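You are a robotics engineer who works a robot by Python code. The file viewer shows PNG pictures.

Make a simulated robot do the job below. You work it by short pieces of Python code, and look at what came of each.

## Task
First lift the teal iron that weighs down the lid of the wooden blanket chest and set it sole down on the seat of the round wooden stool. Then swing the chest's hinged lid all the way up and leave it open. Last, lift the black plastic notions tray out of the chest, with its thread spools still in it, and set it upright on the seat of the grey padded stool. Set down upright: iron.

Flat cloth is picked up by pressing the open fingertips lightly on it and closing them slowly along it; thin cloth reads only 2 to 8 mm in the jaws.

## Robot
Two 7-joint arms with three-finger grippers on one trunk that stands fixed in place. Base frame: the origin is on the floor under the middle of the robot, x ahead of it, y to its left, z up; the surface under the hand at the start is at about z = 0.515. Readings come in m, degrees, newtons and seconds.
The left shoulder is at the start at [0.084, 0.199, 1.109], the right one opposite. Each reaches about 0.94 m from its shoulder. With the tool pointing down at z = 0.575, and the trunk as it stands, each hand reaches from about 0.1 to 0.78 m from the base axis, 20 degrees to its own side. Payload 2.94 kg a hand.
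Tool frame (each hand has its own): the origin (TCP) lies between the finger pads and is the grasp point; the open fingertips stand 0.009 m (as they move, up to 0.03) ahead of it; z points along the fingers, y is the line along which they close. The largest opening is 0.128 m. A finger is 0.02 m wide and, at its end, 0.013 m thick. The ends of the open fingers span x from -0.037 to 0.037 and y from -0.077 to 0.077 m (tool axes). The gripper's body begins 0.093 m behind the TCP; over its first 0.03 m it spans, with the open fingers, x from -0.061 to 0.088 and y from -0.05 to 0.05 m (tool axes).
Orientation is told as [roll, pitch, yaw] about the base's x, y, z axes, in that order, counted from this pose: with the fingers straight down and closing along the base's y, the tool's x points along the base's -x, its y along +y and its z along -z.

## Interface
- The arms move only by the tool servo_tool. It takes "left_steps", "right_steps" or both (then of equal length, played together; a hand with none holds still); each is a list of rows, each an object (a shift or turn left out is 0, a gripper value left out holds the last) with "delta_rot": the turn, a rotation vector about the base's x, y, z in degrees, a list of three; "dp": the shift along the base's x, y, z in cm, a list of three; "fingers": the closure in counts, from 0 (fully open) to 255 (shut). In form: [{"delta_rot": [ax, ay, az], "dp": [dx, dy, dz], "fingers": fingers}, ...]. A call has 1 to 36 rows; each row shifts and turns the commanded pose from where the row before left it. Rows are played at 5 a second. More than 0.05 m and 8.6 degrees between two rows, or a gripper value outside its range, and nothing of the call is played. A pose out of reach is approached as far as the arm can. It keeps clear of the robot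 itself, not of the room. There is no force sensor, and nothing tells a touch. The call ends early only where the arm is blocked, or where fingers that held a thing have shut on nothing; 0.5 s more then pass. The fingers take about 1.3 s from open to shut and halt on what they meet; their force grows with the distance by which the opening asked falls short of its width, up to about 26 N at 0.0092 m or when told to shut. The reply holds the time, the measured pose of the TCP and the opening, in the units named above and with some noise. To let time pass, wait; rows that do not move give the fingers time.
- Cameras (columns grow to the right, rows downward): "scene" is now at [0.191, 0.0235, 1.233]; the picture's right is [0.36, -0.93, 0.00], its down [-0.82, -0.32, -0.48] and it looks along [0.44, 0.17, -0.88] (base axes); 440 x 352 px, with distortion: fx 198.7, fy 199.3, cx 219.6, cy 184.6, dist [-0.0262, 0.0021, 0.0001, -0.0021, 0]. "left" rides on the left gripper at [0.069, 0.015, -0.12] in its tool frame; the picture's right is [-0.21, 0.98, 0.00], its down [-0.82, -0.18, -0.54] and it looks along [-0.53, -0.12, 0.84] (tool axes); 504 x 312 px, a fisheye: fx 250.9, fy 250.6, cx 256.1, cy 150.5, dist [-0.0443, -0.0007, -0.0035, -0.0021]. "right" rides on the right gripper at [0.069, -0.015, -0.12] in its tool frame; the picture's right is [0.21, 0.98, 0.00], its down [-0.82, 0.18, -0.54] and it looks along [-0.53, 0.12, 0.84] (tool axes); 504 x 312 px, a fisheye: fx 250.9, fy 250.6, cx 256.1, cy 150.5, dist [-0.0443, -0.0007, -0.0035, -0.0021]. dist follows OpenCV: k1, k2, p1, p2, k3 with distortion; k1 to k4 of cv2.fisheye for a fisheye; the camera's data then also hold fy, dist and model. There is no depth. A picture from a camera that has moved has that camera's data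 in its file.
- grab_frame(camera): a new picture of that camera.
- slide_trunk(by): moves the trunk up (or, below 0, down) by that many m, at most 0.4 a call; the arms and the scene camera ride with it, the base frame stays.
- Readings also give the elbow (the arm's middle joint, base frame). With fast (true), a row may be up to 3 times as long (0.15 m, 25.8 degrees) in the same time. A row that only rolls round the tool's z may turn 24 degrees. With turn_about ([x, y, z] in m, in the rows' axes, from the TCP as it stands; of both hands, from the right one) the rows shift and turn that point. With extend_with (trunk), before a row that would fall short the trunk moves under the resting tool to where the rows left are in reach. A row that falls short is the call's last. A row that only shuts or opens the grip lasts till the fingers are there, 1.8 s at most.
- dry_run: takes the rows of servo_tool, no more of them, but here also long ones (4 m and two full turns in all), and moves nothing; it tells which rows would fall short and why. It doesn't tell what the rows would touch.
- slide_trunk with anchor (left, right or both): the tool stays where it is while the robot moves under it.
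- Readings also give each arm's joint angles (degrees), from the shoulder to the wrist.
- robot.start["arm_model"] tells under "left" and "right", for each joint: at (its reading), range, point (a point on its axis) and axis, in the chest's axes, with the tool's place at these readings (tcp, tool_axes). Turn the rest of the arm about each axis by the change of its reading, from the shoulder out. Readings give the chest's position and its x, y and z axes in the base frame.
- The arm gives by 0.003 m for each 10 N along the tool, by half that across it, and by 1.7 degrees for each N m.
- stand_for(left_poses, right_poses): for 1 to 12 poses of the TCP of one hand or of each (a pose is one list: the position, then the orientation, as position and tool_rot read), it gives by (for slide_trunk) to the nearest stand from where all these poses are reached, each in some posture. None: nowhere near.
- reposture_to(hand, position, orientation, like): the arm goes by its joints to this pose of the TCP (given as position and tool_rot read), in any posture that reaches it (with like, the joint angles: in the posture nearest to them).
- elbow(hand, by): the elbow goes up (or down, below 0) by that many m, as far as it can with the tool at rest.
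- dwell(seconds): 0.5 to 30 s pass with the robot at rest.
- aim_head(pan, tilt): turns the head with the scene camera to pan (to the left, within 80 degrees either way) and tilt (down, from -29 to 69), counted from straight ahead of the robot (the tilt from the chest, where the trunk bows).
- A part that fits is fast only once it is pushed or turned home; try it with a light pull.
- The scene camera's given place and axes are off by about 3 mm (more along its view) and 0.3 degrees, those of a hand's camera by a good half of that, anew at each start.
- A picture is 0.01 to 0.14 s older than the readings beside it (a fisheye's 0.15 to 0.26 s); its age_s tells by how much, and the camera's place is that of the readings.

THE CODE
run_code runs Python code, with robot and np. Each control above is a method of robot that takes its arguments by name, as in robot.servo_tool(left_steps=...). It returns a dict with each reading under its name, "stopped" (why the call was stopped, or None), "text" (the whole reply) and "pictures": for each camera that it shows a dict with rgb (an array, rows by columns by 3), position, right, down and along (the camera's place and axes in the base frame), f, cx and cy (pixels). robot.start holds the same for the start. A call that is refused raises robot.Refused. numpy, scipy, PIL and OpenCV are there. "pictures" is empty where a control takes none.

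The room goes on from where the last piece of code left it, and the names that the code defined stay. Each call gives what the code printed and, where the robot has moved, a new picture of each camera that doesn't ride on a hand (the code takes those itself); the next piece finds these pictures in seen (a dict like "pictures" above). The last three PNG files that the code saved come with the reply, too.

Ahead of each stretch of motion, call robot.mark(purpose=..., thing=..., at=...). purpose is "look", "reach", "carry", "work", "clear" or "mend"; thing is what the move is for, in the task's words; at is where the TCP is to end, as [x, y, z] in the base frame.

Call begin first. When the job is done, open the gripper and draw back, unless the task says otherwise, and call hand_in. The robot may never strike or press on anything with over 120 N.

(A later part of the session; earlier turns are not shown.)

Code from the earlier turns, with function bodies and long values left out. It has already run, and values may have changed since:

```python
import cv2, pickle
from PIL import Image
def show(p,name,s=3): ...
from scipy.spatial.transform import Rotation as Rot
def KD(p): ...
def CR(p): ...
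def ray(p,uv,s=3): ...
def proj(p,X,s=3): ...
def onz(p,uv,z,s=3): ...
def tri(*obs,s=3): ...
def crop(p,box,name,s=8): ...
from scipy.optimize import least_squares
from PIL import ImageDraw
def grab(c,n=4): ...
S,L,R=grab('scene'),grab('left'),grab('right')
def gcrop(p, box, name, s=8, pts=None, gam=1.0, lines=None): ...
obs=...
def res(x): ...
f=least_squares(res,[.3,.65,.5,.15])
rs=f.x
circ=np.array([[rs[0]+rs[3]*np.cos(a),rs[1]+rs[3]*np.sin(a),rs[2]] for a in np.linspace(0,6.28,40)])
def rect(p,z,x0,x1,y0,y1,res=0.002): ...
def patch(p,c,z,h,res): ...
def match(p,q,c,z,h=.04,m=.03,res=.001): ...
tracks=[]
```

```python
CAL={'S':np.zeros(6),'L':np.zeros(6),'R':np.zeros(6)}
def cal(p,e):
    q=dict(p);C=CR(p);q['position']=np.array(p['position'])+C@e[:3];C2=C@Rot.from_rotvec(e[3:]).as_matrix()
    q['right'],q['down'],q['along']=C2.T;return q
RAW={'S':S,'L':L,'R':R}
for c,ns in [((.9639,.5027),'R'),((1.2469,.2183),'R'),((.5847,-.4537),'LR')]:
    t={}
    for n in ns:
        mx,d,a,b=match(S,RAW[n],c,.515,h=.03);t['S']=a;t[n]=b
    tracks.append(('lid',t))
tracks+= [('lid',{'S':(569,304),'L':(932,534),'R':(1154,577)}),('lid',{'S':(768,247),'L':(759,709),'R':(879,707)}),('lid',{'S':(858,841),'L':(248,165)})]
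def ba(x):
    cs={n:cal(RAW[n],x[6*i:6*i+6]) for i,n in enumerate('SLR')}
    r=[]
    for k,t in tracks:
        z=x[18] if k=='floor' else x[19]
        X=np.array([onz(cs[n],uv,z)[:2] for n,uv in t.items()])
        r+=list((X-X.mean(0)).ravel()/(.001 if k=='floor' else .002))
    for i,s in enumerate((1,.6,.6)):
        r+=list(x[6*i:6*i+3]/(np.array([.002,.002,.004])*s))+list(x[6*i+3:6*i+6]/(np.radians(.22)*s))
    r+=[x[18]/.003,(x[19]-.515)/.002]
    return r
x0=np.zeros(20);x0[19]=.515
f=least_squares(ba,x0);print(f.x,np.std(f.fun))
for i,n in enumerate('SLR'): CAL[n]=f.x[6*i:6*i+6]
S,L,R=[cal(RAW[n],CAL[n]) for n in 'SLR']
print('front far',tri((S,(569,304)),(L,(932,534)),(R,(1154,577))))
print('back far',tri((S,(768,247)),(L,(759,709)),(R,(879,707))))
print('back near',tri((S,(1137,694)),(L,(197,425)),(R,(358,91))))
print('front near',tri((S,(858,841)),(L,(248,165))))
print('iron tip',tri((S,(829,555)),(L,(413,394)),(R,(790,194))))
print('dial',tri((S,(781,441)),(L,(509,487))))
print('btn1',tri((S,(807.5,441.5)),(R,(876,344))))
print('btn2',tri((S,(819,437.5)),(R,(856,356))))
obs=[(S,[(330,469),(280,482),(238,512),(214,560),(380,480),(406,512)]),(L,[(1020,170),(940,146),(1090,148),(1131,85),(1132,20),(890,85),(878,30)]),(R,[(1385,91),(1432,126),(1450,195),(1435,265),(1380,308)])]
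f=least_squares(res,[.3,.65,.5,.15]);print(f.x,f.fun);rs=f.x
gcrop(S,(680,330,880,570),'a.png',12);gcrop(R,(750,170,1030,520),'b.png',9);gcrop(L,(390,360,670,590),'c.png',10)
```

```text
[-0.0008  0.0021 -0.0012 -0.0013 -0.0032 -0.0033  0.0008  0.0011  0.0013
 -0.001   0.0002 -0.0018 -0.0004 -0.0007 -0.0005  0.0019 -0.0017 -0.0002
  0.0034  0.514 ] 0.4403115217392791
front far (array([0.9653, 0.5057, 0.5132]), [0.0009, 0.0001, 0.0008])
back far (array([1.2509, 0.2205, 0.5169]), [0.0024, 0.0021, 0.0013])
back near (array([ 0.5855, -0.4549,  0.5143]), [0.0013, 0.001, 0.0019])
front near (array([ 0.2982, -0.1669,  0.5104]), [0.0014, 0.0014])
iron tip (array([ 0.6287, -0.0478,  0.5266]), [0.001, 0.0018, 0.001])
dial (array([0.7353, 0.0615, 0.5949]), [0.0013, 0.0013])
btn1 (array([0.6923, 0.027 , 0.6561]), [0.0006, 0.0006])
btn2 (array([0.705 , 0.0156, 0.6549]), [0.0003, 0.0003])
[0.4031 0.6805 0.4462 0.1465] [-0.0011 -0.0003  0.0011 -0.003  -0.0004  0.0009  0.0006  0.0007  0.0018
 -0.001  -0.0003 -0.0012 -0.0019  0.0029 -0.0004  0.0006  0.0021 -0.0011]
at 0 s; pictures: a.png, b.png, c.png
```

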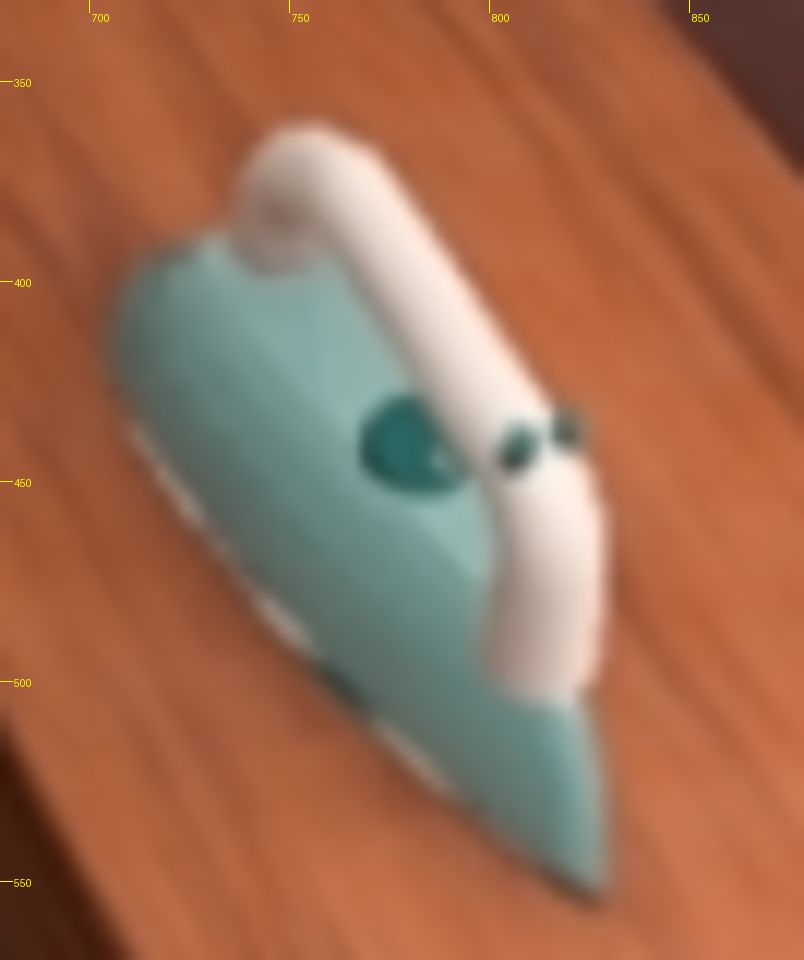

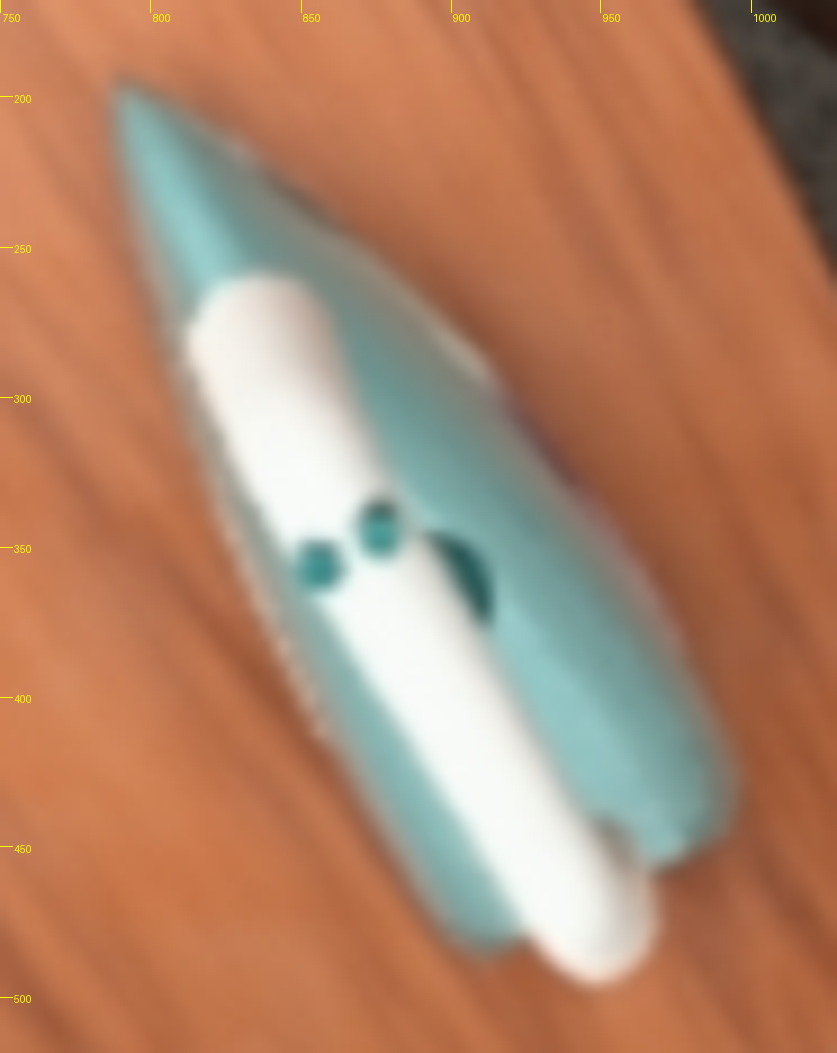

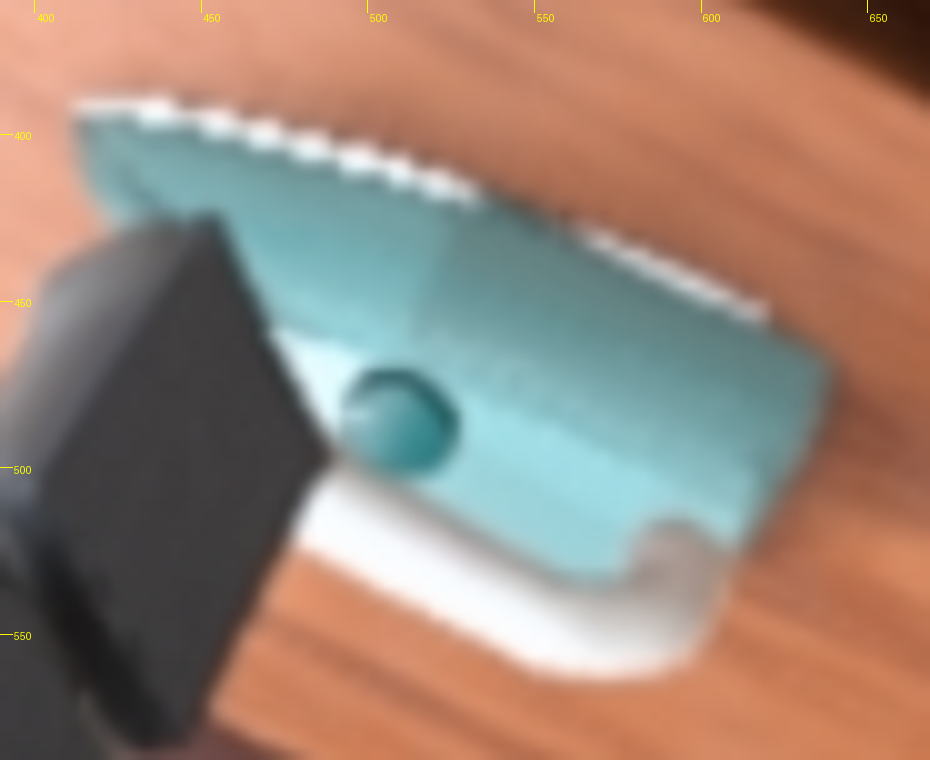

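```python
U=np.array([np.sqrt(.5),np.sqrt(.5),0]);V=np.array([np.sqrt(.5),-np.sqrt(.5),0]);Z=np.array([0,0,1.])
def uvz(X): return np.array([X@U,X@V,X[2]])
def W(u,v,z): return u*U+v*V+z*Z
def onv(p,uv,v,s=3):
    o,d=ray(p,uv,s);return uvz(o+d*(v-o@V)/(d@V))
def onu(p,uv,u,s=3):
    o,d=ray(p,uv,s);return uvz(o+d*(u-o@U)/(d@U))
for X in [(0.9653,0.5057,0.5132),(1.2509,0.2205,0.5169),(0.5855,-0.4549,0.5143),(0.2982,-0.1669,0.5104),(0.6287,-0.0478,0.5266),(.7353,.0615,.595),(.6987,.0213,.655)]: print(uvz(np.array(X)))
sil=[(S,(779,377)),(S,(809,420)),(S,(766,400)),(S,(789,436)),(R,(910,380)),(R,(940,436)),(R,(868,390)),(R,(915,465)),(L,(490,529)),(L,(540,554)),(L,(510,509)),(L,(550,528))]
def hres(x):
    a=W(.52,x[0],x[1]);b=W(.62,x[2],x[3]);e=(b-a)/np.linalg.norm(b-a);r=[]
    for p,uv in sil:
        o,d=ray(p,uv);n=np.cross(d,e);n/=np.linalg.norm(n);r.append(abs((a-o)@n)-x[4])
    return r
f=least_squares(hres,[.478,.635,.478,.635,.014]);print(f.x,f.fun)
print('heel',uvz(onz(L,(640,470),.53)),uvz(onz(R,(910,486),.57)),uvz(onz(R,(970,457),.57)),onv(L,(610,528),.477),onv(L,(592,530),.477))
print('side',uvz(onz(L,(590,440),.517)),uvz(onz(S,(722,452),.517)))
print(robot.stand_for(left_poses=[[.74,.065,.635,0,0,45],[.403,.68,.57,0,0,45]]))
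```

```text
[1.0402 0.325  0.5132]
[1.0404 0.7286 0.5169]
[0.0923 0.7357 0.5143]
[0.0928 0.3289 0.5104]
[0.4108 0.4784 0.5266]
[0.5634 0.4764 0.595 ]
[0.5091 0.479  0.655 ]
[0.4788 0.6448 0.4811 0.6435 0.0149] [-0.0001 -0.      0.0005  0.0014  0.0004 -0.0006  0.0009 -0.0004  0.0001
 -0.0004 -0.0017 -0.0001]
heel [0.6888 0.4226 0.53  ] [0.6933 0.5224 0.57  ] [0.6951 0.4595 0.57  ] [0.6862 0.477  0.5805] [0.6669 0.477  0.5976]
side [0.6235 0.4265 0.517 ] [0.6298 0.4264 0.517 ]
{'stopped': None, 'text': 'by: -0.1', 'by': -0.1, 'pictures': {}}
at 0 s; pictures: scene
```

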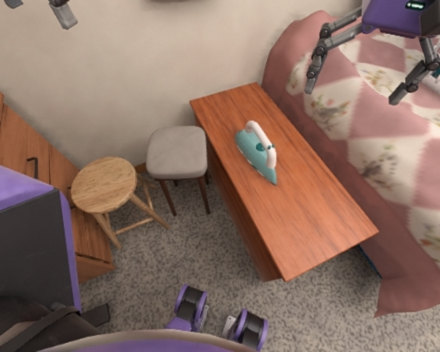

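```python
R0=np.diag([-1.,1,-1])
def Rm(rpy): return Rot.from_euler('xyz',rpy,degrees=True).as_matrix()@R0
def rpy(M): return Rot.from_matrix(M@R0.T).as_euler('xyz',degrees=True)
def rv(axis,deg): return Rot.from_rotvec(np.array(axis,float)*np.radians(deg)).as_matrix()
def pose(p,M): return [float(v) for v in list(p)+list(rpy(M))]
AM=robot.start['arm_model']
def fk(h,q,st):
    m=AM[h];Rr=np.eye(3);t=np.zeros(3);pts=[]
    for i in range(7):
        a=np.array(m['axis'][i]);p=np.array(m['point'][i]);pts.append(Rr@p+t)
        Ri=rv(a/np.linalg.norm(a),q[i]-m['at'][i]);t=t+Rr@(p-Ri@p);Rr=Rr@Ri
    C=np.array(st['chest axes']).T;c=np.array(st['chest position'])
    return C@(Rr@np.array(m['tcp'])+t)+c,C@Rr@np.array(m['tool_axes']).T,np.array(pts)@C.T+c
def ik(h,p,M,q0,st,w=.0002):
    lo,hi=np.array(AM[h]['range']).T;q0=np.clip(q0,lo+.5,hi-.5)
    def r(q):
        a,B,_=fk(h,q,st);return np.r_[(a-p)*10,Rot.from_matrix(B@M.T).as_rotvec()*2,(q-q0)*w]
    f=least_squares(r,q0,bounds=(lo,hi));return f.x,np.linalg.norm(f.fun[:6])
ST=robot.start
print(fk('left',ST['left_joint angles'],ST))
Ri=Rm([0,0,45])
G=W(.578,.479,.642);print(G)
for nm,ps in [('iron',[pose(G,Ri)]),('iron up',[pose(G+.08*Z,Ri)]),('round',[pose([.42,.70,.575],Ri)]),('grey',[pose([.65,.44,.52],Ri)]),('in chest',[pose(W(.56,.53,.42),Ri)]),('in chest near',[pose(W(.35,.53,.42),Ri)])]:
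    print(nm,robot.stand_for(left_poses=ps)['text'],'| R',robot.stand_for(right_poses=ps)['text'])
gcrop(S,(740,700,960,880),'a.png',12,gam=.7);gcrop(L,(200,90,480,300),'b.png',11,gam=.6);gcrop(L,(780,380,1000,600),'c.png',12,gam=.6)
```

```text
(array([0.423 , 0.4162, 1.108 ]), array([[-1.    , -0.0017, -0.0006],
       [-0.0018,  1.    ,  0.0004],
       [ 0.0006,  0.0005, -1.    ]]), array([[0.0864, 0.1262, 1.1076],
       [0.0847, 0.1991, 1.1088],
       [0.0974, 0.3057, 1.1293],
       [0.153 , 0.548 , 1.1929],
       [0.247 , 0.5244, 1.2489],
       [0.4232, 0.416 , 1.346 ],
       [0.4231, 0.416 , 1.291 ]]))
[0.7474 0.07   0.642 ]
iron by: None | R by: -0.2
iron up by: None | R by: -0.1
round by: -0.3 | R by: None
grey by: -0.2 | R by: None
in chest by: None | R by: -0.3
in chest near by: None | R by: -0.2
at 0 s; pictures: scene, a.png, b.png, c.png
```

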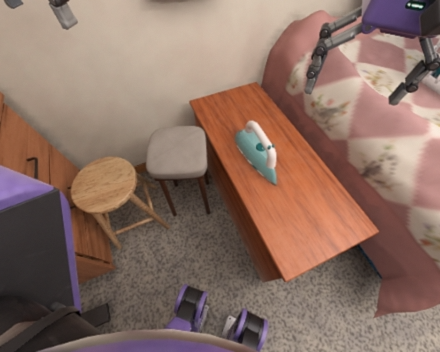

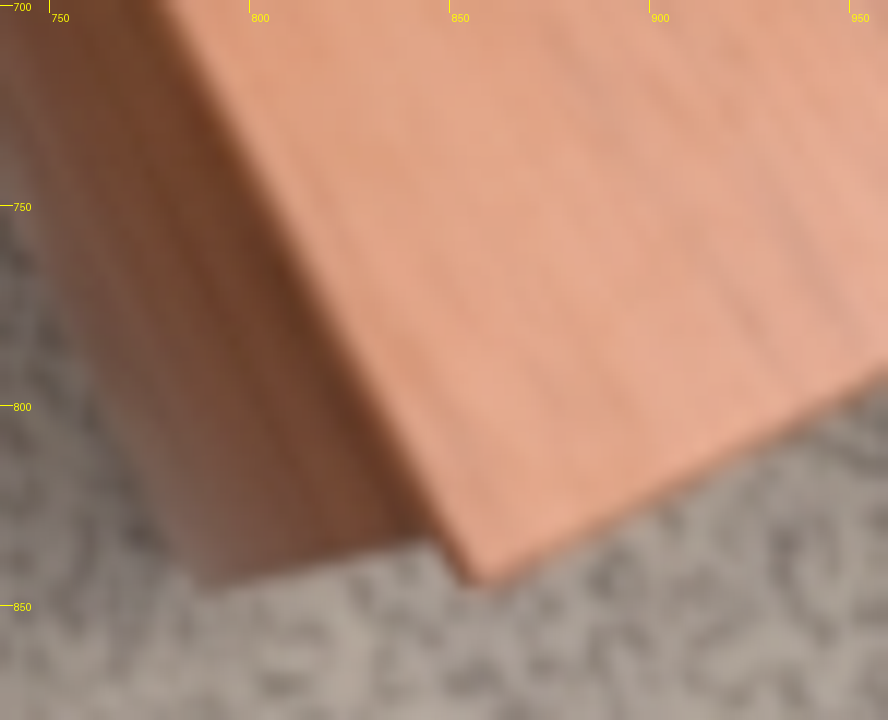

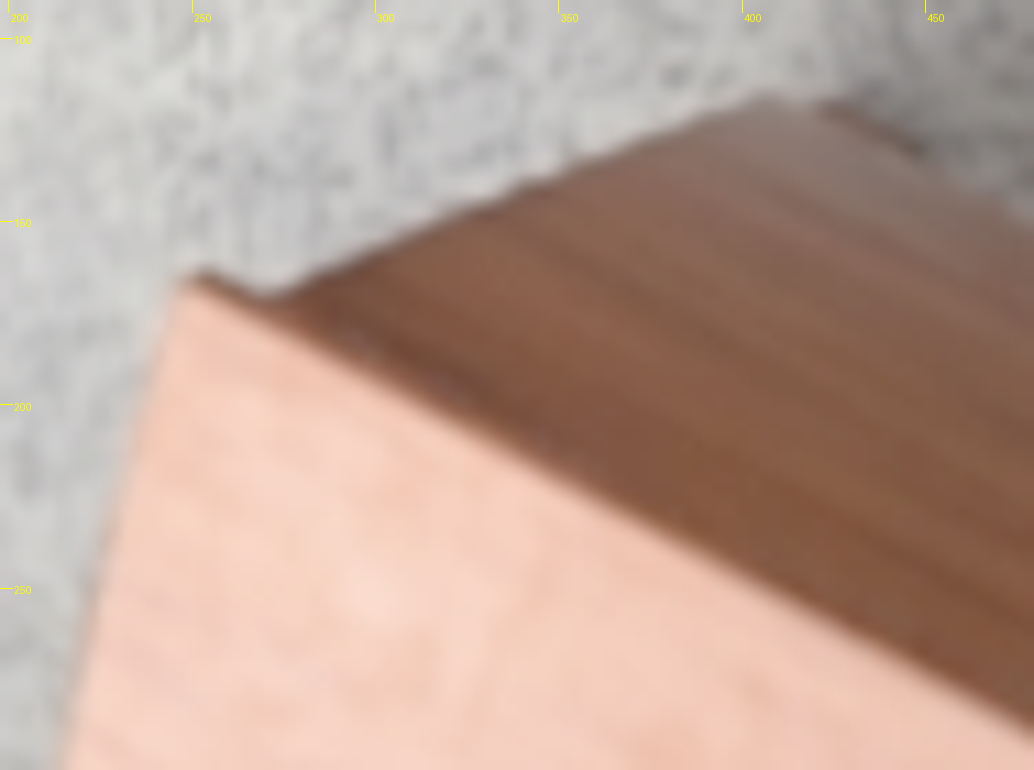

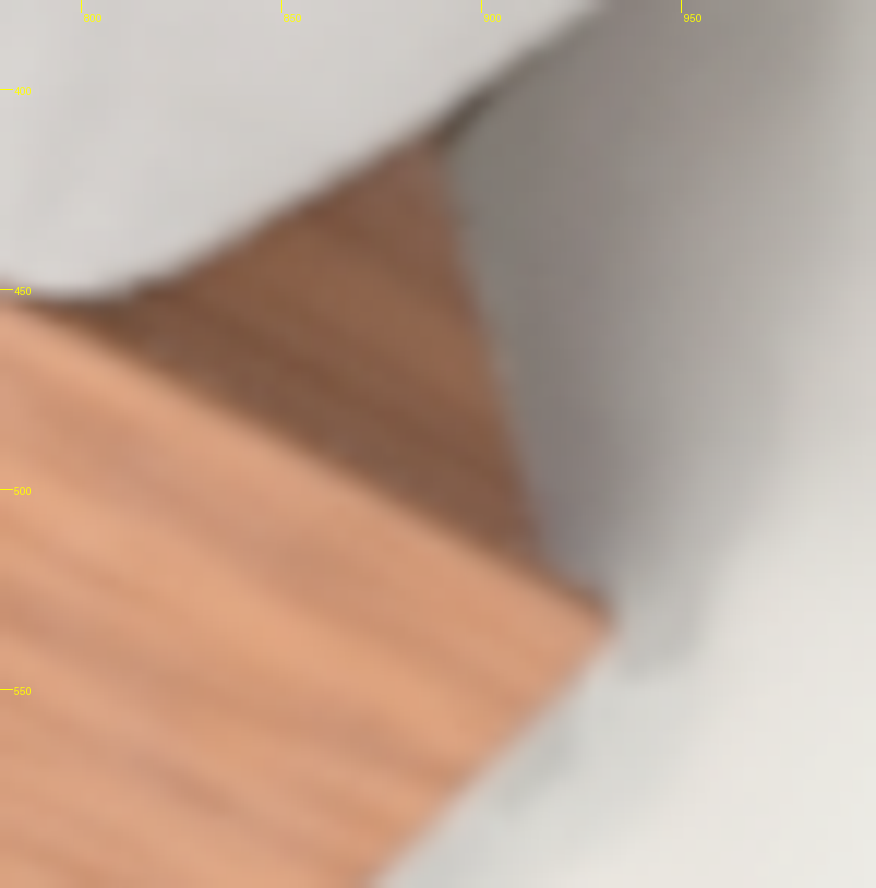

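```python
def vedge(*obs):
    A=[];b=[]
    for p,uv in obs:
        o,d=ray(p,uv);n=np.array([-d[1],d[0]]);n/=np.linalg.norm(n);A.append(n);b.append(n@o[:2])
    x=np.linalg.lstsq(np.array(A),np.array(b),rcond=None)[0];return uvz(np.r_[x,0]),np.array(A)@x-b
print(vedge((S,(800,846)),(S,(845,833.5)),(L,(400,117)),(L,(275,169))))
print(onv(L,(252,162),.327),onv(L,(246,167),.327),onv(L,(407,115),.365),onv(L,(915,515),.365),onv(L,(890,420),.365))
# grey stool
gob=[(S,[(500,380),(540,378),(580,378),(618,420),(620,460),(441,460),(448,425)]),(L,[(700,232),(760,188),(880,192),(930,262),(900,402),(860,428),(690,367),(740,416)]),(R,[(1318,270),(1313,340),(1220,212),(1112,300)])]
def gres(x):
    r=[]
    for p,l in gob:
        for uv in l:
            d=rv(Z,-x[3])@(onz(p,uv,x[2])-x[:3]);r.append((abs(d[0])**5+abs(d[1])**5)**.2-x[4])
    return r
f=least_squares(gres,[.65,.44,.45,25,.14]);print(f.x,f.fun);gs=f.x
for lean in (8,12,16,22):
    ax=rv(Z,-11)@np.array([0,-1.,0]);M=rv(ax,lean)@Ri
    print(lean,rpy(M),robot.stand_for(left_poses=[pose(G,M),pose(G+.1*Z,M),pose([.403,.68,.575],rv(Z,45)@M)])['text'])
```

```text
(array([0.099 , 0.3459, 0.    ]), array([ 0.0014, -0.0014,  0.0011, -0.0012]))
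[0.0908 0.327  0.5   ] [0.0951 0.327  0.5177] [ 0.0766  0.365  -0.0026] [1.0657 0.365  0.4123] [1.0655 0.365  0.1522]
[ 0.6445  0.4105  0.5311 25.2895  0.1329] [ 0.002   0.0016 -0.0014 -0.002  -0.0015 -0.0017 -0.0048  0.0033  0.0027
 -0.0023 -0.003   0.004   0.0047 -0.0014 -0.0056 -0.0001  0.0008  0.005
 -0.0003]
8 [-6.6458 -4.4635 45.2593] by: -0.1
12 [-9.9939 -6.6765 45.5844] by: -0.1
16 [-13.3723  -8.8666  46.0415] by: None
22 [-18.5184 -12.0917  46.9784] by: None
at 0 s; pictures: scene
```

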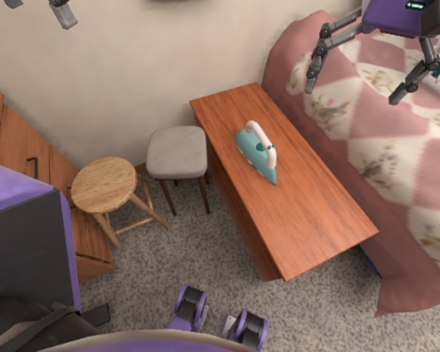

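```python
from scipy.spatial.transform import Slerp
from scipy.interpolate import PchipInterpolator
def cur(h): return np.array(ST[h+'_position']),Rm(ST[h+'_tool_rot'])
def torows(ps,Ms,fing=None):
    rows=[]
    for i in range(1,len(ps)):
        r={'dp':[float(v) for v in (ps[i]-ps[i-1])*100],'delta_rot':[float(v) for v in Rot.from_matrix(Ms[i]@Ms[i-1].T).as_rotvec(degrees=True)]}
        if fing is not None and fing[i-1] is not None: r['fingers']=int(round(fing[i-1]))
        rows.append(r)
    return rows
def path(wps,n=None,step=.04,ang=7.,ease=.25):
    ps=np.array([w[0] for w in wps]);Rs=Rot.from_matrix([w[1] for w in wps])
    d=[max(np.linalg.norm(ps[i+1]-ps[i])/step,np.degrees((Rs[i+1]*Rs[i].inv()).magnitude())/ang,1e-3) for i in range(len(ps)-1)]
    s=np.r_[0,np.cumsum(d)]
    if n is None: n=max(2,int(np.ceil(s[-1]/(1-ease)*1.02)))
    tt=(np.arange(n)+.5)/n;v=np.minimum(1,np.minimum(tt,1-tt)/max(ease,1e-6)+.1);t=np.r_[0,np.cumsum(v)];t=np.clip(t/t[-1]*s[-1],0,s[-1])
    return PchipInterpolator(s,ps)(t),Slerp(s,Rs)(t).as_matrix()
def simq(h,ps,Ms,q=None,st=None,every=3):
    st=st or ST;q=np.array(st[h+'_joint angles'] if q is None else q,float)
    for i,(p,M) in enumerate(zip(ps,Ms)):
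        q,e=ik(h,p,M,q,st)
        if i%every==0 or i==len(ps)-1: print(i,p.round(3),q.round(0),'err %.3f'%e,'elbow',fk(h,q,st)[2][3].round(2))
    return q
ax=rv(Z,0)@np.array([0,-1.,0]);Mi=rv(ax,12)@Ri
wp=[cur('left'),(G-.14*Mi[:,2],Mi),(G,Mi)]
ps,Ms=path(wp);print(len(ps));q=simq('left',ps,Ms)
print(robot.dry_run(left_steps=torows(ps,Ms))['text'])
Mp=rv(Z,40)@Mi
ps2,Ms2=path([(G,Mi),(G+[-.01,0,.09],Mi),(np.array([.42,.66,.73]),Mp),(np.array([.403,.69,.575]),Mp)]);simq('left',ps2,Ms2,q)
```

```text
25
0 [0.422 0.416 1.109] [  -7.  103.   72.  107.  111. -115.   32.] err 0.000 elbow [0.15 0.55 1.19]
3 [0.452 0.374 1.097] [  -9.  108.   70.  108.  113. -107.   39.] err 0.000 elbow [0.18 0.54 1.22]
6 [0.517 0.282 1.06 ] [-16. 123.  66. 106. 115. -91.  53.] err 0.000 elbow [0.24 0.49 1.26]
9 [0.584 0.192 1.003] [-24. 139.  64. 100. 114. -76.  67.] err 0.000 elbow [0.31 0.42 1.28]
12 [0.641 0.125 0.933] [-51. 147.  90.  94.  97. -74.  83.] err 0.149 elbow [0.37 0.4  1.2 ]
15 [0.686 0.083 0.856] [-61. 147.  90.  97.  86. -57.  95.] err 0.618 elbow [0.37 0.41 1.17]
18 [0.721 0.07  0.772] [-66. 147.  85.  96.  78. -42. 105.] err 1.019 elbow [0.37 0.41 1.14]
21 [0.741 0.07  0.683] [-66. 147.  75.  95.  75. -30. 108.] err 1.466 elbow [0.37 0.42 1.14]
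24 [0.747 0.07  0.642] [-66. 147.  71.  94.  73. -25. 110.] err 1.701 elbow [0.37 0.42 1.14]
left hand would fall short: row 10, 11, 12, 13, 14, 15, 16, 17, 18, 19, 20, 21, 22, 23, 24 (row 10: the arm would meet the robot's body; short by 0.035 m and 3.0 degrees; another posture of the arm reaches the last pose; with extend_with the robot looks for a place from which the rows are in reach)
0 [0.747 0.07  0.642] [-66. 147.  71.  94.  73. -25. 110.] err 1.701 elbow [0.37 0.42 1.14]
3 [0.745 0.07  0.681] [-66. 147.  75.  94.  75. -29. 107.] err 1.491 elbow [0.37 0.42 1.14]
6 [0.735 0.071 0.732] [-66. 147.  80.  95.  77. -36. 106.] err 1.228 elbow [0.37 0.41 1.14]
9 [0.702 0.113 0.732] [-66. 147.  79.  95.  77. -41. 112.] err 0.864 elbow [0.37 0.41 1.14]
12 [0.646 0.211 0.732] [-66. 147.  76.  92.  80. -51. 115.] err 0.167 elbow [0.37 0.41 1.14]
15 [0.58  0.34  0.732] [-66. 133.  70.  99.  79. -48. 115.] err 0.000 elbow [0.31 0.48 1.16]
18 [0.513 0.473 0.731] [-66. 118.  62. 100.  83. -41. 105.] err 0.000 elbow [0.22 0.52 1.18]
21 [0.457 0.587 0.731] [-66. 109.  56.  94.  94. -36.  90.] err 0.000 elbow [0.17 0.54 1.19]
24 [0.422 0.656 0.73 ] [-66. 107.  51.  86. 105. -34.  80.] err 0.000 elbow [0.15 0.55 1.2 ]
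27 [0.409 0.68  0.669] [-66. 118.  33.  77. 135. -20.  59.] err 0.000 elbow [0.21 0.53 1.18]
30 [0.404 0.689 0.595] [-66. 132.  16.  77. 164.  -6.  46.] err 0.359 elbow [0.28 0.49 1.15]
32 [0.403 0.69  0.575] [-66. 135.  13.  78. 164.  -4.  49.] err 0.503 elbow [0.3  0.49 1.15]
at 0 s; pictures: scene
```

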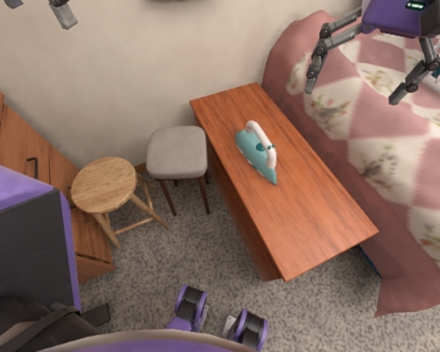

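```python
rng=np.random.default_rng(0)
def sols(h,p,M,st=None,n=25):
    st=st or ST;lo,hi=np.array(AM[h]['range']).T;out=[]
    for _ in range(n):
        q,e=ik(h,p,M,lo+(hi-lo)*rng.uniform(.1,.9,7),st,w=.00002)
        if e<.01: out.append((min((q-lo).min(),(hi-q).min()),q,fk(h,q,st)[2][3]))
    return sorted(out,key=lambda t:-t[0])
for m,q,e in sols('left',G,Mi)[:12]: print(round(m),q.round(0),e.round(2))
def Mlid(a,two_down=True):
    z=V;y=-Z if two_down else Z
    return rv(U,a)@np.c_[np.cross(y,z),y,z]
for td in (True,False):
  for a in (15,35):
    for u in (.17,.3):
        p=W(u,.325,.515);M=Mlid(a,td)
        print(td,a,u,robot.stand_for(right_poses=[pose(p,M)])['text'],robot.stand_for(right_poses=[pose(W(u,.82,.88),Mlid(80,td))])['text'])
        for m,q,e in sols('right',p,M,n=12)[:4]: print('   ',round(m),q.round(0),e.round(2))
```

```text
57 [103.  38. -89.  59.  78. -57.  95.] [0.46 0.26 1.02]
55 [ 104.   38.  -92.   59. -100.   56.  -84.] [0.46 0.26 1.02]
54 [ 105.   38.  -93.   59. -100.   55.  -84.] [0.46 0.26 1.03]
45 [  92.   36.  -66.   59. -119.   68.  -89.] [0.44 0.27 0.96]
41 [ 111.   37. -106.   59.  -89.   49.  -84.] [0.47 0.25 1.05]
33 [ 80.  24. -29.  58.  32. -82.  77.] [0.4  0.23 0.89]
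31 [ 78.  20. -22.  58.  26. -84.  73.] [0.39 0.22 0.88]
31 [ 78.  20. -22.  58.  25. -84.  73.] [0.39 0.21 0.88]
29 [ 77.  15. -12.  58.  16. -86.  68.] [0.38 0.19 0.86]
28 [ 77.   5.   8.  58.  -3. -87.  57.] [0.37 0.14 0.85]
27 [ 77.   4.  10.  58.  -4. -87.  56.] [0.37 0.13 0.85]
27 [ 77.   4.  10.  58.  -5. -87.  55.] [0.37 0.13 0.85]
True 15 0.17 by: -0.1 by: -0.1
    23 [ 17.  -0. -39.  75. -89. -87.  26.] [ 0.   -0.17  0.75]
    20 [ 15.  -3. -36.  75. -93. -84.  26.] [-0.01 -0.16  0.76]
    7 [   8.  -16.  -18.   75. -114.  -68.   30.] [-0.04 -0.09  0.78]
    0 [  39.   15.  -74.   76.  -51. -115.   37.] [ 0.14 -0.24  0.74]
True 15 0.3 by: -0.1 by: -0.1
    16 [ 40.  -7. -47.  54. -73. -96.  29.] [ 0.14 -0.11  0.75]
    16 [ 40.  -7. -46.  54. -74. -96.  29.] [ 0.13 -0.1   0.75]
    16 [ 42.  -5. -51.  54. -68. -99.  30.] [ 0.15 -0.11  0.75]
    13 [  36.  -10.  -38.   53.   97.   91. -152.] [ 0.12 -0.09  0.75]
True 35 0.17 by: 0.0 by: -0.1
    28 [ 17.   8. -44.  95. -62. -87.  12.] [ 0.01 -0.22  0.75]
    17 [  7.  -6. -29.  94. -77. -70.   6.] [-0.05 -0.15  0.77]
    12 [  4. -11. -24.  94. -82. -64.   5.] [-0.06 -0.12  0.78]
    10 [  33.   21.  -64.   95.  -42. -105.   26.] [ 0.11 -0.28  0.75]
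True 35 0.3 by: -0.1 by: -0.1
    22 [ 36.  -0. -45.  76. -55. -93.  15.] [ 0.12 -0.15  0.74]
    18 [ 39.   3. -51.  77. -49. -97.  18.] [ 0.14 -0.16  0.74]
    15 [ 30.  -8. -34.  76. -67. -83.   9.] [ 0.08 -0.11  0.75]
    13 [  43.    5.  -56.   77.  137.  100. -159.] [ 0.17 -0.17  0.75]
False 15 0.17 by: -0.1 by: -0.1
    19 [  21.    5.  -47.   76.  -80.  -94. -153.] [ 0.03 -0.19  0.74]
    10 [  9. -13. -22.  75.  71.  71.  29.] [-0.04 -0.1   0.78]
    5 [  34.   13.  -67.   76.  -59. -110. -147.] [ 0.11 -0.23  0.74]
    0 [  39.   15.  -74.   76.  -51. -115. -143.] [ 0.14 -0.24  0.74]
False 15 0.3 by: -0.1 by: -0.1
    16 [  39.   -7.  -45.   54.  -75.  -95. -151.] [ 0.13 -0.1   0.75]
    3 [  82.   -5. -128.   54.   35. -112. -108.] [ 0.32 -0.06  0.84]
    3 [  88.  -11. -144.   53. -125.  105.   80.] [ 0.32 -0.02  0.87]
    0 [  62.    2.  -90.   54.  -18. -115. -132.] [ 0.26 -0.12  0.78]
False 35 0.17 by: 0.0 by: -0.1
    17 [  7.  -6. -29.  94. 103.  70.   6.] [-0.05 -0.15  0.77]
    2 [  82.   18. -123.   95. -151.  113.   85.] [ 0.37 -0.19  0.85]
    0 [ 100.   -1. -147.   94.   58.  -93.  -73.] [ 0.4  -0.05  0.92]
    0 [  48.   26.  -82.   96.  -22. -115. -138.] [ 0.21 -0.29  0.77]
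False 35 0.3 by: -0.1 by: -0.1
    11 [ 27. -12. -30.  76. 107.  79.   8.] [ 0.07 -0.1   0.75]
    10 [ 101.   -2. -137.   76. -123.   91.   85.] [ 0.4  -0.05  0.93]
    7 [  82.   11. -109.   77. -155.  108.   67.] [ 0.37 -0.14  0.85]
    5 [  76.   13. -101.   77.   14. -110. -120.] [ 0.35 -0.16  0.83]
at 0 s; pictures: scene
```

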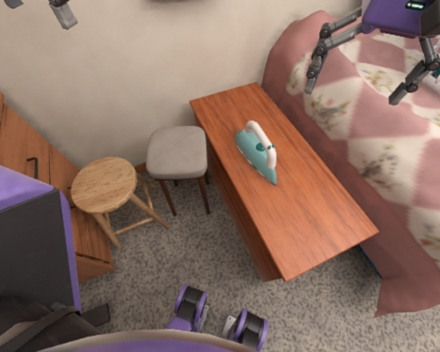

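```python
def upd(r,pr=True):
    global ST
    ST={**ST,**{k:v for k,v in r.items() if k!='pictures'}}
    if pr: print(r['text'])
    return r
robot.mark(purpose='reach',thing='teal iron',at=[float(v) for v in G])
upd(robot.slide_trunk(by=-0.1));
```

```text
t: 1.0
left_position: [0.4234, 0.4149, 1.0785]
left_tool_rot: [0.0, -0.2, 0.0]
left_width: 0.128
left_joint angles: [-9.8, 102.0, 76.1, 107.9, 111.2, -115.1, 31.8]
left_elbow: [0.1531, 0.5463, 1.1655]
left hand out of reach, approached as far as the arm can: row 1 (row 1: the arm would meet the robot's body; short by 0.071 m and 0.0 degrees)
right_position: [0.5627, -0.0778, 0.9888]
right_tool_rot: [0.1, -0.2, -0.1]
right_width: 0.1277
right_joint angles: [113.2, 59.3, -49.3, 105.5, -83.8, 110.8, -106.9]
right_elbow: [0.4425, -0.3655, 1.1042]
trunk travel left (down, up): [-0.293, 0.254]
chest position: [0.0745, -0.0008, 1.0919]
chest axes: [[0.8205, 0.0, -0.5716], [0.0, 1.0, 0.0], [0.5716, 0.0, 0.8205]]
head pan, tilt: [21.3, 61.5]
at 1 s; pictures: scene
```

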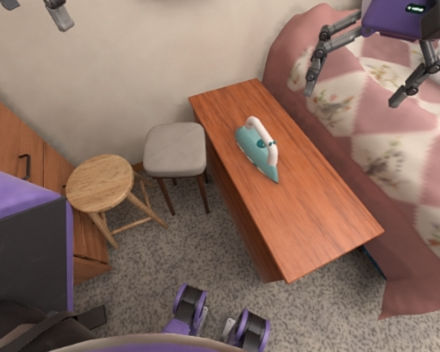

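```python
def jpath(h,q1,n=10):
    q0=np.array(ST[h+'_joint angles'])
    for t in np.linspace(0,1,n+1):
        p,M,J=fk(h,q0+(q1-q0)*t,ST);print('%.1f'%t,p.round(2),'z',M[:,2].round(2),'elb',J[3].round(2),'wr',J[5].round(2))
HV,HZ=.732,.497
def edge(u,th,r=.404,off=.009):
    return W(u,HV,HZ)+rv(U,th)@(-r*V+off*Z)
for u in (.17,.24):
    print('u',u)
    pp=W(u,.27,.66);Mpre=Mlid(45)
    qpre,e=ik('right',pp,Mpre,[25,10,-50,100,-50,-90,15],ST);print(qpre,e)
    pl=[pp,W(u,.29,.56),W(u,.325,.52)]+[edge(u,t,.39) for t in range(10,111,10)]
    Ml=[Mpre,Mlid(35),Mlid(30)]+[Mlid(30+t*.45) for t in range(10,111,10)]
    simq('right',pl,Ml,qpre,every=1)
jpath('right',qpre)
pre=G-.16*Mi[:,2]
ql,e=ik('left',pre,Mi,[95,45,-55,80,70,-80,95],ST);print(ql,e)
jpath('left',ql)
q=simq('left',[pre,G],[Mi,Mi],ql);simq('left',ps2,Ms2,q)
```

```text
u 0.17
[  20.0238    8.7434  -54.618   128.1066  -59.5566 -114.2906   -9.9949] 6.104187097793322e-05
0 [ 0.311 -0.071  0.66 ] [  20.    9.  -55.  128.  -60. -114.  -10.] err 0.000 elbow [ 0.02 -0.22  0.72]
1 [ 0.325 -0.085  0.56 ] [  21.   12.  -54.  107.  -61. -103.    8.] err 0.000 elbow [ 0.03 -0.24  0.72]
2 [ 0.35 -0.11  0.52] [ 23.  14. -52.  98. -61. -99.  15.] err 0.000 elbow [ 0.04 -0.25  0.72]
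3 [ 0.367 -0.127  0.574] [  23.   17.  -49.  112.  -56. -102.    5.] err 0.000 elbow [ 0.05 -0.27  0.72]
4 [ 0.381 -0.14   0.639] [  24.   18.  -45.  126.  -51. -108.   -7.] err 0.000 elbow [ 0.06 -0.28  0.72]
5 [ 0.402 -0.162  0.7  ] [  28.   18.  -38.  136.  -45. -115.  -19.] err 0.000 elbow [ 0.09 -0.28  0.72]
6 [ 0.431 -0.19   0.755] [  31.    6.  -21.  142.  -44. -115.  -42.] err 0.000 elbow [ 0.1  -0.21  0.71]
7 [ 0.465 -0.225  0.802] [  42.   -7.   -1.  143.  -46. -115.  -67.] err 0.000 elbow [ 0.16 -0.12  0.72]
8 [ 0.505 -0.265  0.839] [  60.  -14.   22.  139.  -49. -115.  -87.] err 0.000 elbow [ 0.25 -0.06  0.77]
9 [ 0.549 -0.309  0.867] [  77.  -11.   39.  130.  -51. -115.  -98.] err 0.000 elbow [ 0.33 -0.06  0.82]
10 [ 0.596 -0.356  0.883] [  87.   -3.   49.  117.  -50. -115. -102.] err 0.000 elbow [ 0.39 -0.09  0.86]
11 [ 0.644 -0.404  0.887] [  93.    7.   55.  101.  -48. -114. -100.] err 0.000 elbow [ 0.43 -0.14  0.9 ]
12 [ 0.692 -0.452  0.88 ] [  97.   16.   59.   82.  -45. -110.  -96.] err 0.000 elbow [ 0.45 -0.19  0.94]
13 [ 0.738 -0.498  0.86 ] [ 102.   28.   62.   56.  -43. -102.  -90.] err 0.000 elbow [ 0.47 -0.26  0.99]
u 0.24
[  28.3542    1.3918  -51.4988  118.6642  -57.5682 -114.9997  -11.2232] 6.058215991436907e-05
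0 [ 0.361 -0.021  0.66 ] [  28.    1.  -51.  119.  -58. -115.  -11.] err 0.000 elbow [ 0.07 -0.17  0.71]
1 [ 0.375 -0.035  0.56 ] [  28.    5.  -52.   99.  -59. -104.    6.] err 0.000 elbow [ 0.07 -0.19  0.71]
2 [ 0.4  -0.06  0.52] [ 31.   7. -50.  89. -60. -99.  13.] err 0.000 elbow [ 0.09 -0.2   0.71]
3 [ 0.417 -0.077  0.574] [  30.   10.  -47.  103.  -55. -102.    2.] err 0.000 elbow [ 0.09 -0.22  0.71]
4 [ 0.43  -0.091  0.639] [  32.   11.  -43.  116.  -51. -108.   -9.] err 0.000 elbow [ 0.1  -0.22  0.71]
5 [ 0.452 -0.112  0.7  ] [  36.   11.  -37.  126.  -46. -115.  -21.] err 0.000 elbow [ 0.13 -0.22  0.71]
6 [ 0.48  -0.141  0.755] [  39.    1.  -22.  132.  -47. -115.  -41.] err 0.000 elbow [ 0.15 -0.17  0.72]
7 [ 0.515 -0.176  0.802] [  49.   -8.   -4.  133.  -48. -115.  -60.] err 0.000 elbow [ 0.19 -0.1   0.73]
8 [ 0.555 -0.216  0.839] [  63.  -13.   15.  129.  -50. -115.  -76.] err 0.000 elbow [ 0.26 -0.06  0.77]
9 [ 0.599 -0.26   0.867] [  77.  -10.   31.  121.  -50. -115.  -86.] err 0.000 elbow [ 0.33 -0.06  0.82]
10 [ 0.646 -0.306  0.883] [  87.   -3.   41.  109.  -48. -115.  -89.] err 0.000 elbow [ 0.39 -0.09  0.86]
11 [ 0.694 -0.354  0.887] [  93.    6.   47.   93.  -44. -113.  -88.] err 0.000 elbow [ 0.43 -0.14  0.9 ]
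12 [ 0.741 -0.402  0.88 ] [  98.   16.   52.   73.  -41. -109.  -85.] err 0.000 elbow [ 0.46 -0.19  0.94]
13 [ 0.788 -0.448  0.86 ] [105.  29.  55.  44. -39. -99. -78.] err 0.000 elbow [ 0.47 -0.26  1.01]
0.0 [ 0.56 -0.08  0.99] z [ 0.  0. -1.] elb [ 0.44 -0.37  1.1 ] wr [ 0.56 -0.08  1.23]
0.1 [0.54 0.04 0.93] z [-0.11  0.37 -0.92] elb [ 0.45 -0.35  1.05] wr [ 0.57 -0.05  1.15]
0.2 [0.5  0.14 0.91] z [-0.21  0.7  -0.68] elb [ 0.44 -0.33  0.99] wr [ 0.55 -0.03  1.07]
0.3 [0.48 0.22 0.93] z [-0.21  0.92 -0.33] elb [ 0.43 -0.32  0.93] wr [ 0.53 -0.    1.  ]
0.4 [0.48 0.25 0.96] z [-0.05  1.    0.04] elb [ 0.4  -0.3   0.87] wr [0.49 0.02 0.95]
0.5 [0.51 0.25 0.97] z [0.24 0.92 0.32] elb [ 0.36 -0.28  0.82] wr [0.45 0.03 0.9 ]
0.6 [0.55 0.21 0.96] z [0.6 0.7 0.4] elb [ 0.31 -0.26  0.78] wr [0.4  0.05 0.86]
0.7 [0.57 0.15 0.9 ] z [0.89 0.38 0.26] elb [ 0.25 -0.24  0.74] wr [0.36 0.06 0.84]
0.8 [0.55 0.08 0.81] z [ 1.    0.04 -0.05] elb [ 0.19 -0.22  0.72] wr [0.31 0.08 0.83]
0.9 [0.48 0.02 0.72] z [ 0.86 -0.28 -0.42] elb [ 0.13 -0.2   0.71] wr [0.27 0.09 0.82]
1.0 [ 0.36 -0.02  0.66] z [ 0.5  -0.5  -0.71] elb [ 0.07 -0.17  0.71] wr [0.24 0.1  0.83]
[100.2204  48.7917 -57.0015  85.0109  66.0129 -88.6301 100.1977] 1.914190140326758e-05
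0.0 [0.42 0.41 1.08] z [ 0. -0. -1.] elb [0.15 0.55 1.16] wr [0.42 0.41 1.32]
0.1 [0.44 0.45 1.05] z [ 0.04 -0.06 -1.  ] elb [0.14 0.56 1.13] wr [0.43 0.46 1.28]
0.2 [0.46 0.46 1.  ] z [ 0.06 -0.13 -0.99] elb [0.15 0.56 1.09] wr [0.44 0.49 1.24]
0.3 [0.48 0.46 0.95] z [ 0.07 -0.19 -0.98] elb [0.16 0.56 1.05] wr [0.47 0.51 1.18]
0.4 [0.52 0.44 0.9 ] z [ 0.07 -0.24 -0.97] elb [0.19 0.55 1.01] wr [0.5  0.5  1.13]
0.5 [0.55 0.4  0.86] z [ 0.06 -0.27 -0.96] elb [0.23 0.53 0.98] wr [0.54 0.47 1.08]
0.6 [0.59 0.35 0.82] z [ 0.04 -0.28 -0.96] elb [0.27 0.5  0.96] wr [0.59 0.41 1.05]
0.7 [0.63 0.28 0.8 ] z [ 0.03 -0.26 -0.97] elb [0.32 0.47 0.95] wr [0.62 0.34 1.03]
0.8 [0.66 0.2  0.78] z [ 0.05 -0.2  -0.98] elb [0.37 0.42 0.95] wr [0.65 0.25 1.02]
0.9 [0.69 0.13 0.79] z [ 0.1  -0.11 -0.99] elb [0.41 0.38 0.97] wr [0.67 0.16 1.02]
1.0 [0.71 0.07 0.8 ] z [ 0.21 -0.   -0.98] elb [0.45 0.33 1.01] wr [0.66 0.07 1.03]
0 [0.714 0.07  0.799] [100.  49. -57.  85.  66. -89. 100.] err 0.000 elbow [0.45 0.33 1.01]
1 [0.747 0.07  0.642] [ 93.  38. -62.  64.  59. -72.  92.] err 0.000 elbow [0.44 0.28 0.94]
0 [0.747 0.07  0.642] [ 93.  38. -62.  64.  59. -72.  92.] err 0.000 elbow [0.44 0.28 0.94]
3 [0.745 0.07  0.681] [ 95.  41. -61.  69.  61. -76.  94.] err 0.000 elbow [0.45 0.29 0.96]
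6 [0.735 0.071 0.732] [ 97.  45. -60.  76.  63. -82.  97.] err 0.000 elbow [0.45 0.31 0.98]
9 [0.702 0.113 0.732] [ 93.  52. -58.  87.  62. -83. 106.] err 0.000 elbow [0.43 0.36 0.98]
12 [0.646 0.211 0.732] [ 84.  67. -55. 101.  64. -81. 112.] err 0.000 elbow [0.37 0.44 1.  ]
15 [0.58  0.34  0.732] [ 72.  87. -51. 110.  70. -70. 111.] err 0.000 elbow [0.28 0.52 1.06]
18 [0.513 0.473 0.731] [ 60. 107. -55. 110.  81. -49. 104.] err 0.000 elbow [0.2  0.54 1.15]
21 [0.457 0.587 0.731] [ 55. 116. -65. 102.  98. -35.  88.] err 0.000 elbow [0.17 0.53 1.2 ]
24 [0.422 0.656 0.73 ] [ 55. 118. -72.  94. 113. -30.  75.] err 0.000 elbow [0.17 0.53 1.2 ]
27 [0.409 0.68  0.669] [ 53. 111. -76.  87. 117. -26.  70.] err 0.000 elbow [0.18 0.54 1.16]
30 [0.404 0.689 0.595] [ 50. 101. -77.  78. 117. -22.  67.] err 0.000 elbow [0.2  0.55 1.1 ]
32 [0.403 0.69  0.575] [ 50.  98. -77.  75. 118. -21.  66.] err 0.000 elbow [0.2  0.55 1.08]
at 1 s; pictures: none, as the robot has not moved
```

```python
def ikm(h,p,M,q0,st=None):
    st=st or ST;lo,hi=np.array(AM[h]['range']).T;q0=np.clip(q0,lo+.5,hi-.5)
    def r(q):
        a,B,_=fk(h,q,st);m=np.minimum(q-lo,hi-q)
        return np.r_[(a-p)*10,Rot.from_matrix(B@M.T).as_rotvec()*2,(q-q0)*.00003,np.exp(-m/12)*.03]
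    f=least_squares(r,q0,bounds=(lo,hi));return f.x,np.linalg.norm(f.fun[:6]),np.minimum(f.x-lo,hi-f.x).min()
for u in (.17,.27,.37):
  for a in (25,35,45):
    for yw in (0,15):
        M=rv(Z,yw)@Mlid(a);p=W(u,.325,.52)
        q,e,m=ikm('right',p,M,[90,15,-110,80,-140,100,-100]);print(u,a,yw,q.round(0),'%.3f'%e,round(m),fk('right',q,ST)[2][3].round(2))
for u in (.2,.3):
  q=np.array([95,10,-125,80,-135,100,-100.])
  for t in range(0,111,10):
    a=35+t*.45
    q,e,m=ikm('right',edge(u,t,.39),Mlid(a),q);print(u,t,a,q.round(0),'%.3f'%e,round(m),fk('right',q,ST)[2][3].round(2))
```

```text
0.17 25 0 [  96.    1. -141.   93. -124.  109.  -76.] 0.001 6 [ 0.39 -0.08  0.87]
0.17 25 15 [  94.    3. -145.   98. -139.  114.  -80.] 0.002 1 [ 0.39 -0.09  0.86]
0.17 35 0 [  98.    8. -137.  101. -130.  105.  -78.] 0.000 10 [ 0.42 -0.11  0.89]
0.17 35 15 [  96.   10. -141.  106. -145.  109.  -84.] 0.001 6 [ 0.41 -0.13  0.88]
0.17 45 0 [  99.   17. -132.  108. -137.  100.  -82.] 0.000 15 [ 0.43 -0.16  0.9 ]
0.17 45 15 [  98.   17. -136.  113. -149.  102.  -89.] 0.001 11 [ 0.43 -0.17  0.9 ]
0.27 25 0 [  99.   -1. -136.   80. -125.  106.  -90.] 0.000 9 [ 0.39 -0.05  0.89]
0.27 25 15 [  98.    1. -139.   88. -139.  108.  -93.] 0.001 7 [ 0.4  -0.07  0.88]
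0.27 35 0 [ 102.    5. -131.   89. -128.  100.  -91.] 0.000 15 [ 0.42 -0.08  0.91]
0.27 35 15 [ 101.    8. -134.   96. -142.  102.  -96.] 0.000 13 [ 0.42 -0.1   0.9 ]
0.27 45 0 [ 103.   13. -126.   96. -131.   94.  -94.] 0.000 21 [ 0.44 -0.12  0.92]
0.27 45 15 [ 102.   14. -130.  102. -144.   95.  -99.] 0.000 17 [ 0.44 -0.13  0.92]
0.37 25 0 [  97.   -5. -129.   60. -131.  102. -108.] 0.000 13 [ 0.37 -0.03  0.88]
0.37 25 15 [  98.   -1. -132.   73. -142.  102. -108.] 0.000 13 [ 0.39 -0.05  0.88]
0.37 35 0 [ 102.    1. -125.   70. -129.   96. -107.] 0.000 19 [ 0.41 -0.05  0.9 ]
0.37 35 15 [ 102.    4. -128.   81. -141.   95. -109.] 0.000 19 [ 0.42 -0.07  0.91]
0.37 45 0 [ 104.    7. -120.   78. -129.   90. -108.] 0.000 25 [ 0.43 -0.09  0.92]
0.37 45 15 [ 104.   10. -124.   87. -139.   88. -112.] 0.000 23 [ 0.44 -0.1   0.93]
0.2 0 35.0 [  97.   10. -134.   96. -134.  103.  -85.] 0.000 12 [ 0.42 -0.12  0.89]
0.2 10 39.5 [ 109.   14. -133.  112. -128.  100.  -80.] 0.000 14 [ 0.46 -0.12  0.96]
0.2 20 44.0 [ 118.   22. -131.  125. -126.   97.  -80.] 0.000 16 [ 0.48 -0.15  1.03]
0.2 30 48.5 [ 126.   35. -128.  134. -126.   94.  -87.] 0.000 10 [ 0.49 -0.22  1.1 ]
0.2 40 53.0 [ 132.   51. -125.  140. -125.   89. -100.] 0.001 4 [ 0.47 -0.3   1.16]
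0.2 50 57.5 [ 137.   68. -121.  140. -121.   84. -119.] 0.001 4 [ 0.41 -0.39  1.2 ]
0.2 60 62.0 [ 136.   82. -113.  135. -115.   81. -140.] 0.000 9 [ 0.36 -0.45  1.2 ]
0.2 70 66.5 [ 141.   88. -114.  124. -106.   76. -157.] 0.000 15 [ 0.32 -0.48  1.21]
0.2 80 71.0 [ 158.   85. -136.  111.  -94.   64. -172.] 0.031 0 [ 0.32 -0.46  1.25]
0.2 90 75.5 [ 162.   80. -147.  102.  -91.   55. -172.] 0.376 0 [ 0.33 -0.44  1.27]
0.2 100 80.0 [ 157.   78. -147.   94.  -92.   50. -172.] 0.706 0 [ 0.35 -0.43  1.26]
0.2 110 84.5 [ 150.   75. -147.   85.  -93.   43. -172.] 1.017 0 [ 0.37 -0.42  1.24]
0.3 0 35.0 [ 100.    6. -128.   82. -131.   98.  -98.] 0.000 17 [ 0.42 -0.09  0.9 ]
0.3 10 39.5 [ 112.   11. -128.   98. -124.   96.  -93.] 0.000 19 [ 0.46 -0.1   0.97]
0.3 20 44.0 [ 121.   19. -125.  110. -121.   93.  -94.] 0.000 22 [ 0.48 -0.13  1.05]
0.3 30 48.5 [ 128.   30. -122.  119. -119.   89.  -99.] 0.000 25 [ 0.49 -0.18  1.11]
0.3 40 53.0 [ 132.   43. -118.  124. -117.   87. -110.] 0.000 20 [ 0.48 -0.25  1.15]
0.3 50 57.5 [ 134.   57. -112.  124. -114.   84. -125.] 0.000 20 [ 0.45 -0.33  1.18]
0.3 60 62.0 [ 135.   67. -108.  119. -109.   81. -141.] 0.000 25 [ 0.42 -0.38  1.19]
0.3 70 66.5 [ 140.   72. -112.  110. -100.   74. -156.] 0.000 16 [ 0.4  -0.41  1.21]
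0.3 80 71.0 [ 144.   73. -119.   97.  -91.   68. -172.] 0.021 0 [ 0.39 -0.41  1.23]
0.3 90 75.5 [ 145.   72. -124.   90.  -90.   63. -172.] 0.380 0 [ 0.39 -0.4   1.23]
0.3 100 80.0 [ 144.   70. -128.   83.  -90.   56. -172.] 0.724 0 [ 0.4  -0.4   1.22]
0.3 110 84.5 [ 140.   67. -132.   75.  -90.   48. -172.] 1.054 0 [ 0.41 -0.39  1.21]
at 1 s; pictures: none, as the robot has not moved
```

```python
for td in (True,False):
  for u in (.24,.32):
    mid=(np.array([.45,-.2,.82]),Rm([0,0,45 if td else -90]))
    wp=[cur('right'),mid,(W(u,.28,.58),Mlid(40,td)),(W(u,.325,.52),Mlid(35,td))]+[(edge(u,t,.39),Mlid(35+t*.4,td)) for t in range(10,111,10)]
    rows=torows([w[0] for w in wp],[w[1] for w in wp])
    print(td,u,robot.dry_run(right_steps=rows)['text'])
```

```text
True 0.24 right hand would fall short: row 12, 13, 14 (row 12: the arm would meet the robot's body; short by 0.064 m and 4.0 degrees; another posture of the arm reaches the last pose; with extend_with the robot looks for a place from which the rows are in reach)
True 0.32 right hand would fall short: row 12, 13, 14 (row 12: the arm would meet the robot's body; short by 0.067 m and 4.0 degrees; the last pose is in reach with the trunk moved by -0.05 m; with extend_with the robot looks for a place from which the rows are in reach)
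False 0.24 every row is in reach
False 0.32 right hand would fall short: row 14 (row 14: the arm is stretched; short by 0.006 m and 0.0 degrees; the last pose is in reach with the trunk moved by -0.05 m; with extend_with the robot looks for a place from which the rows are in reach)
at 1 s; pictures: scene
```

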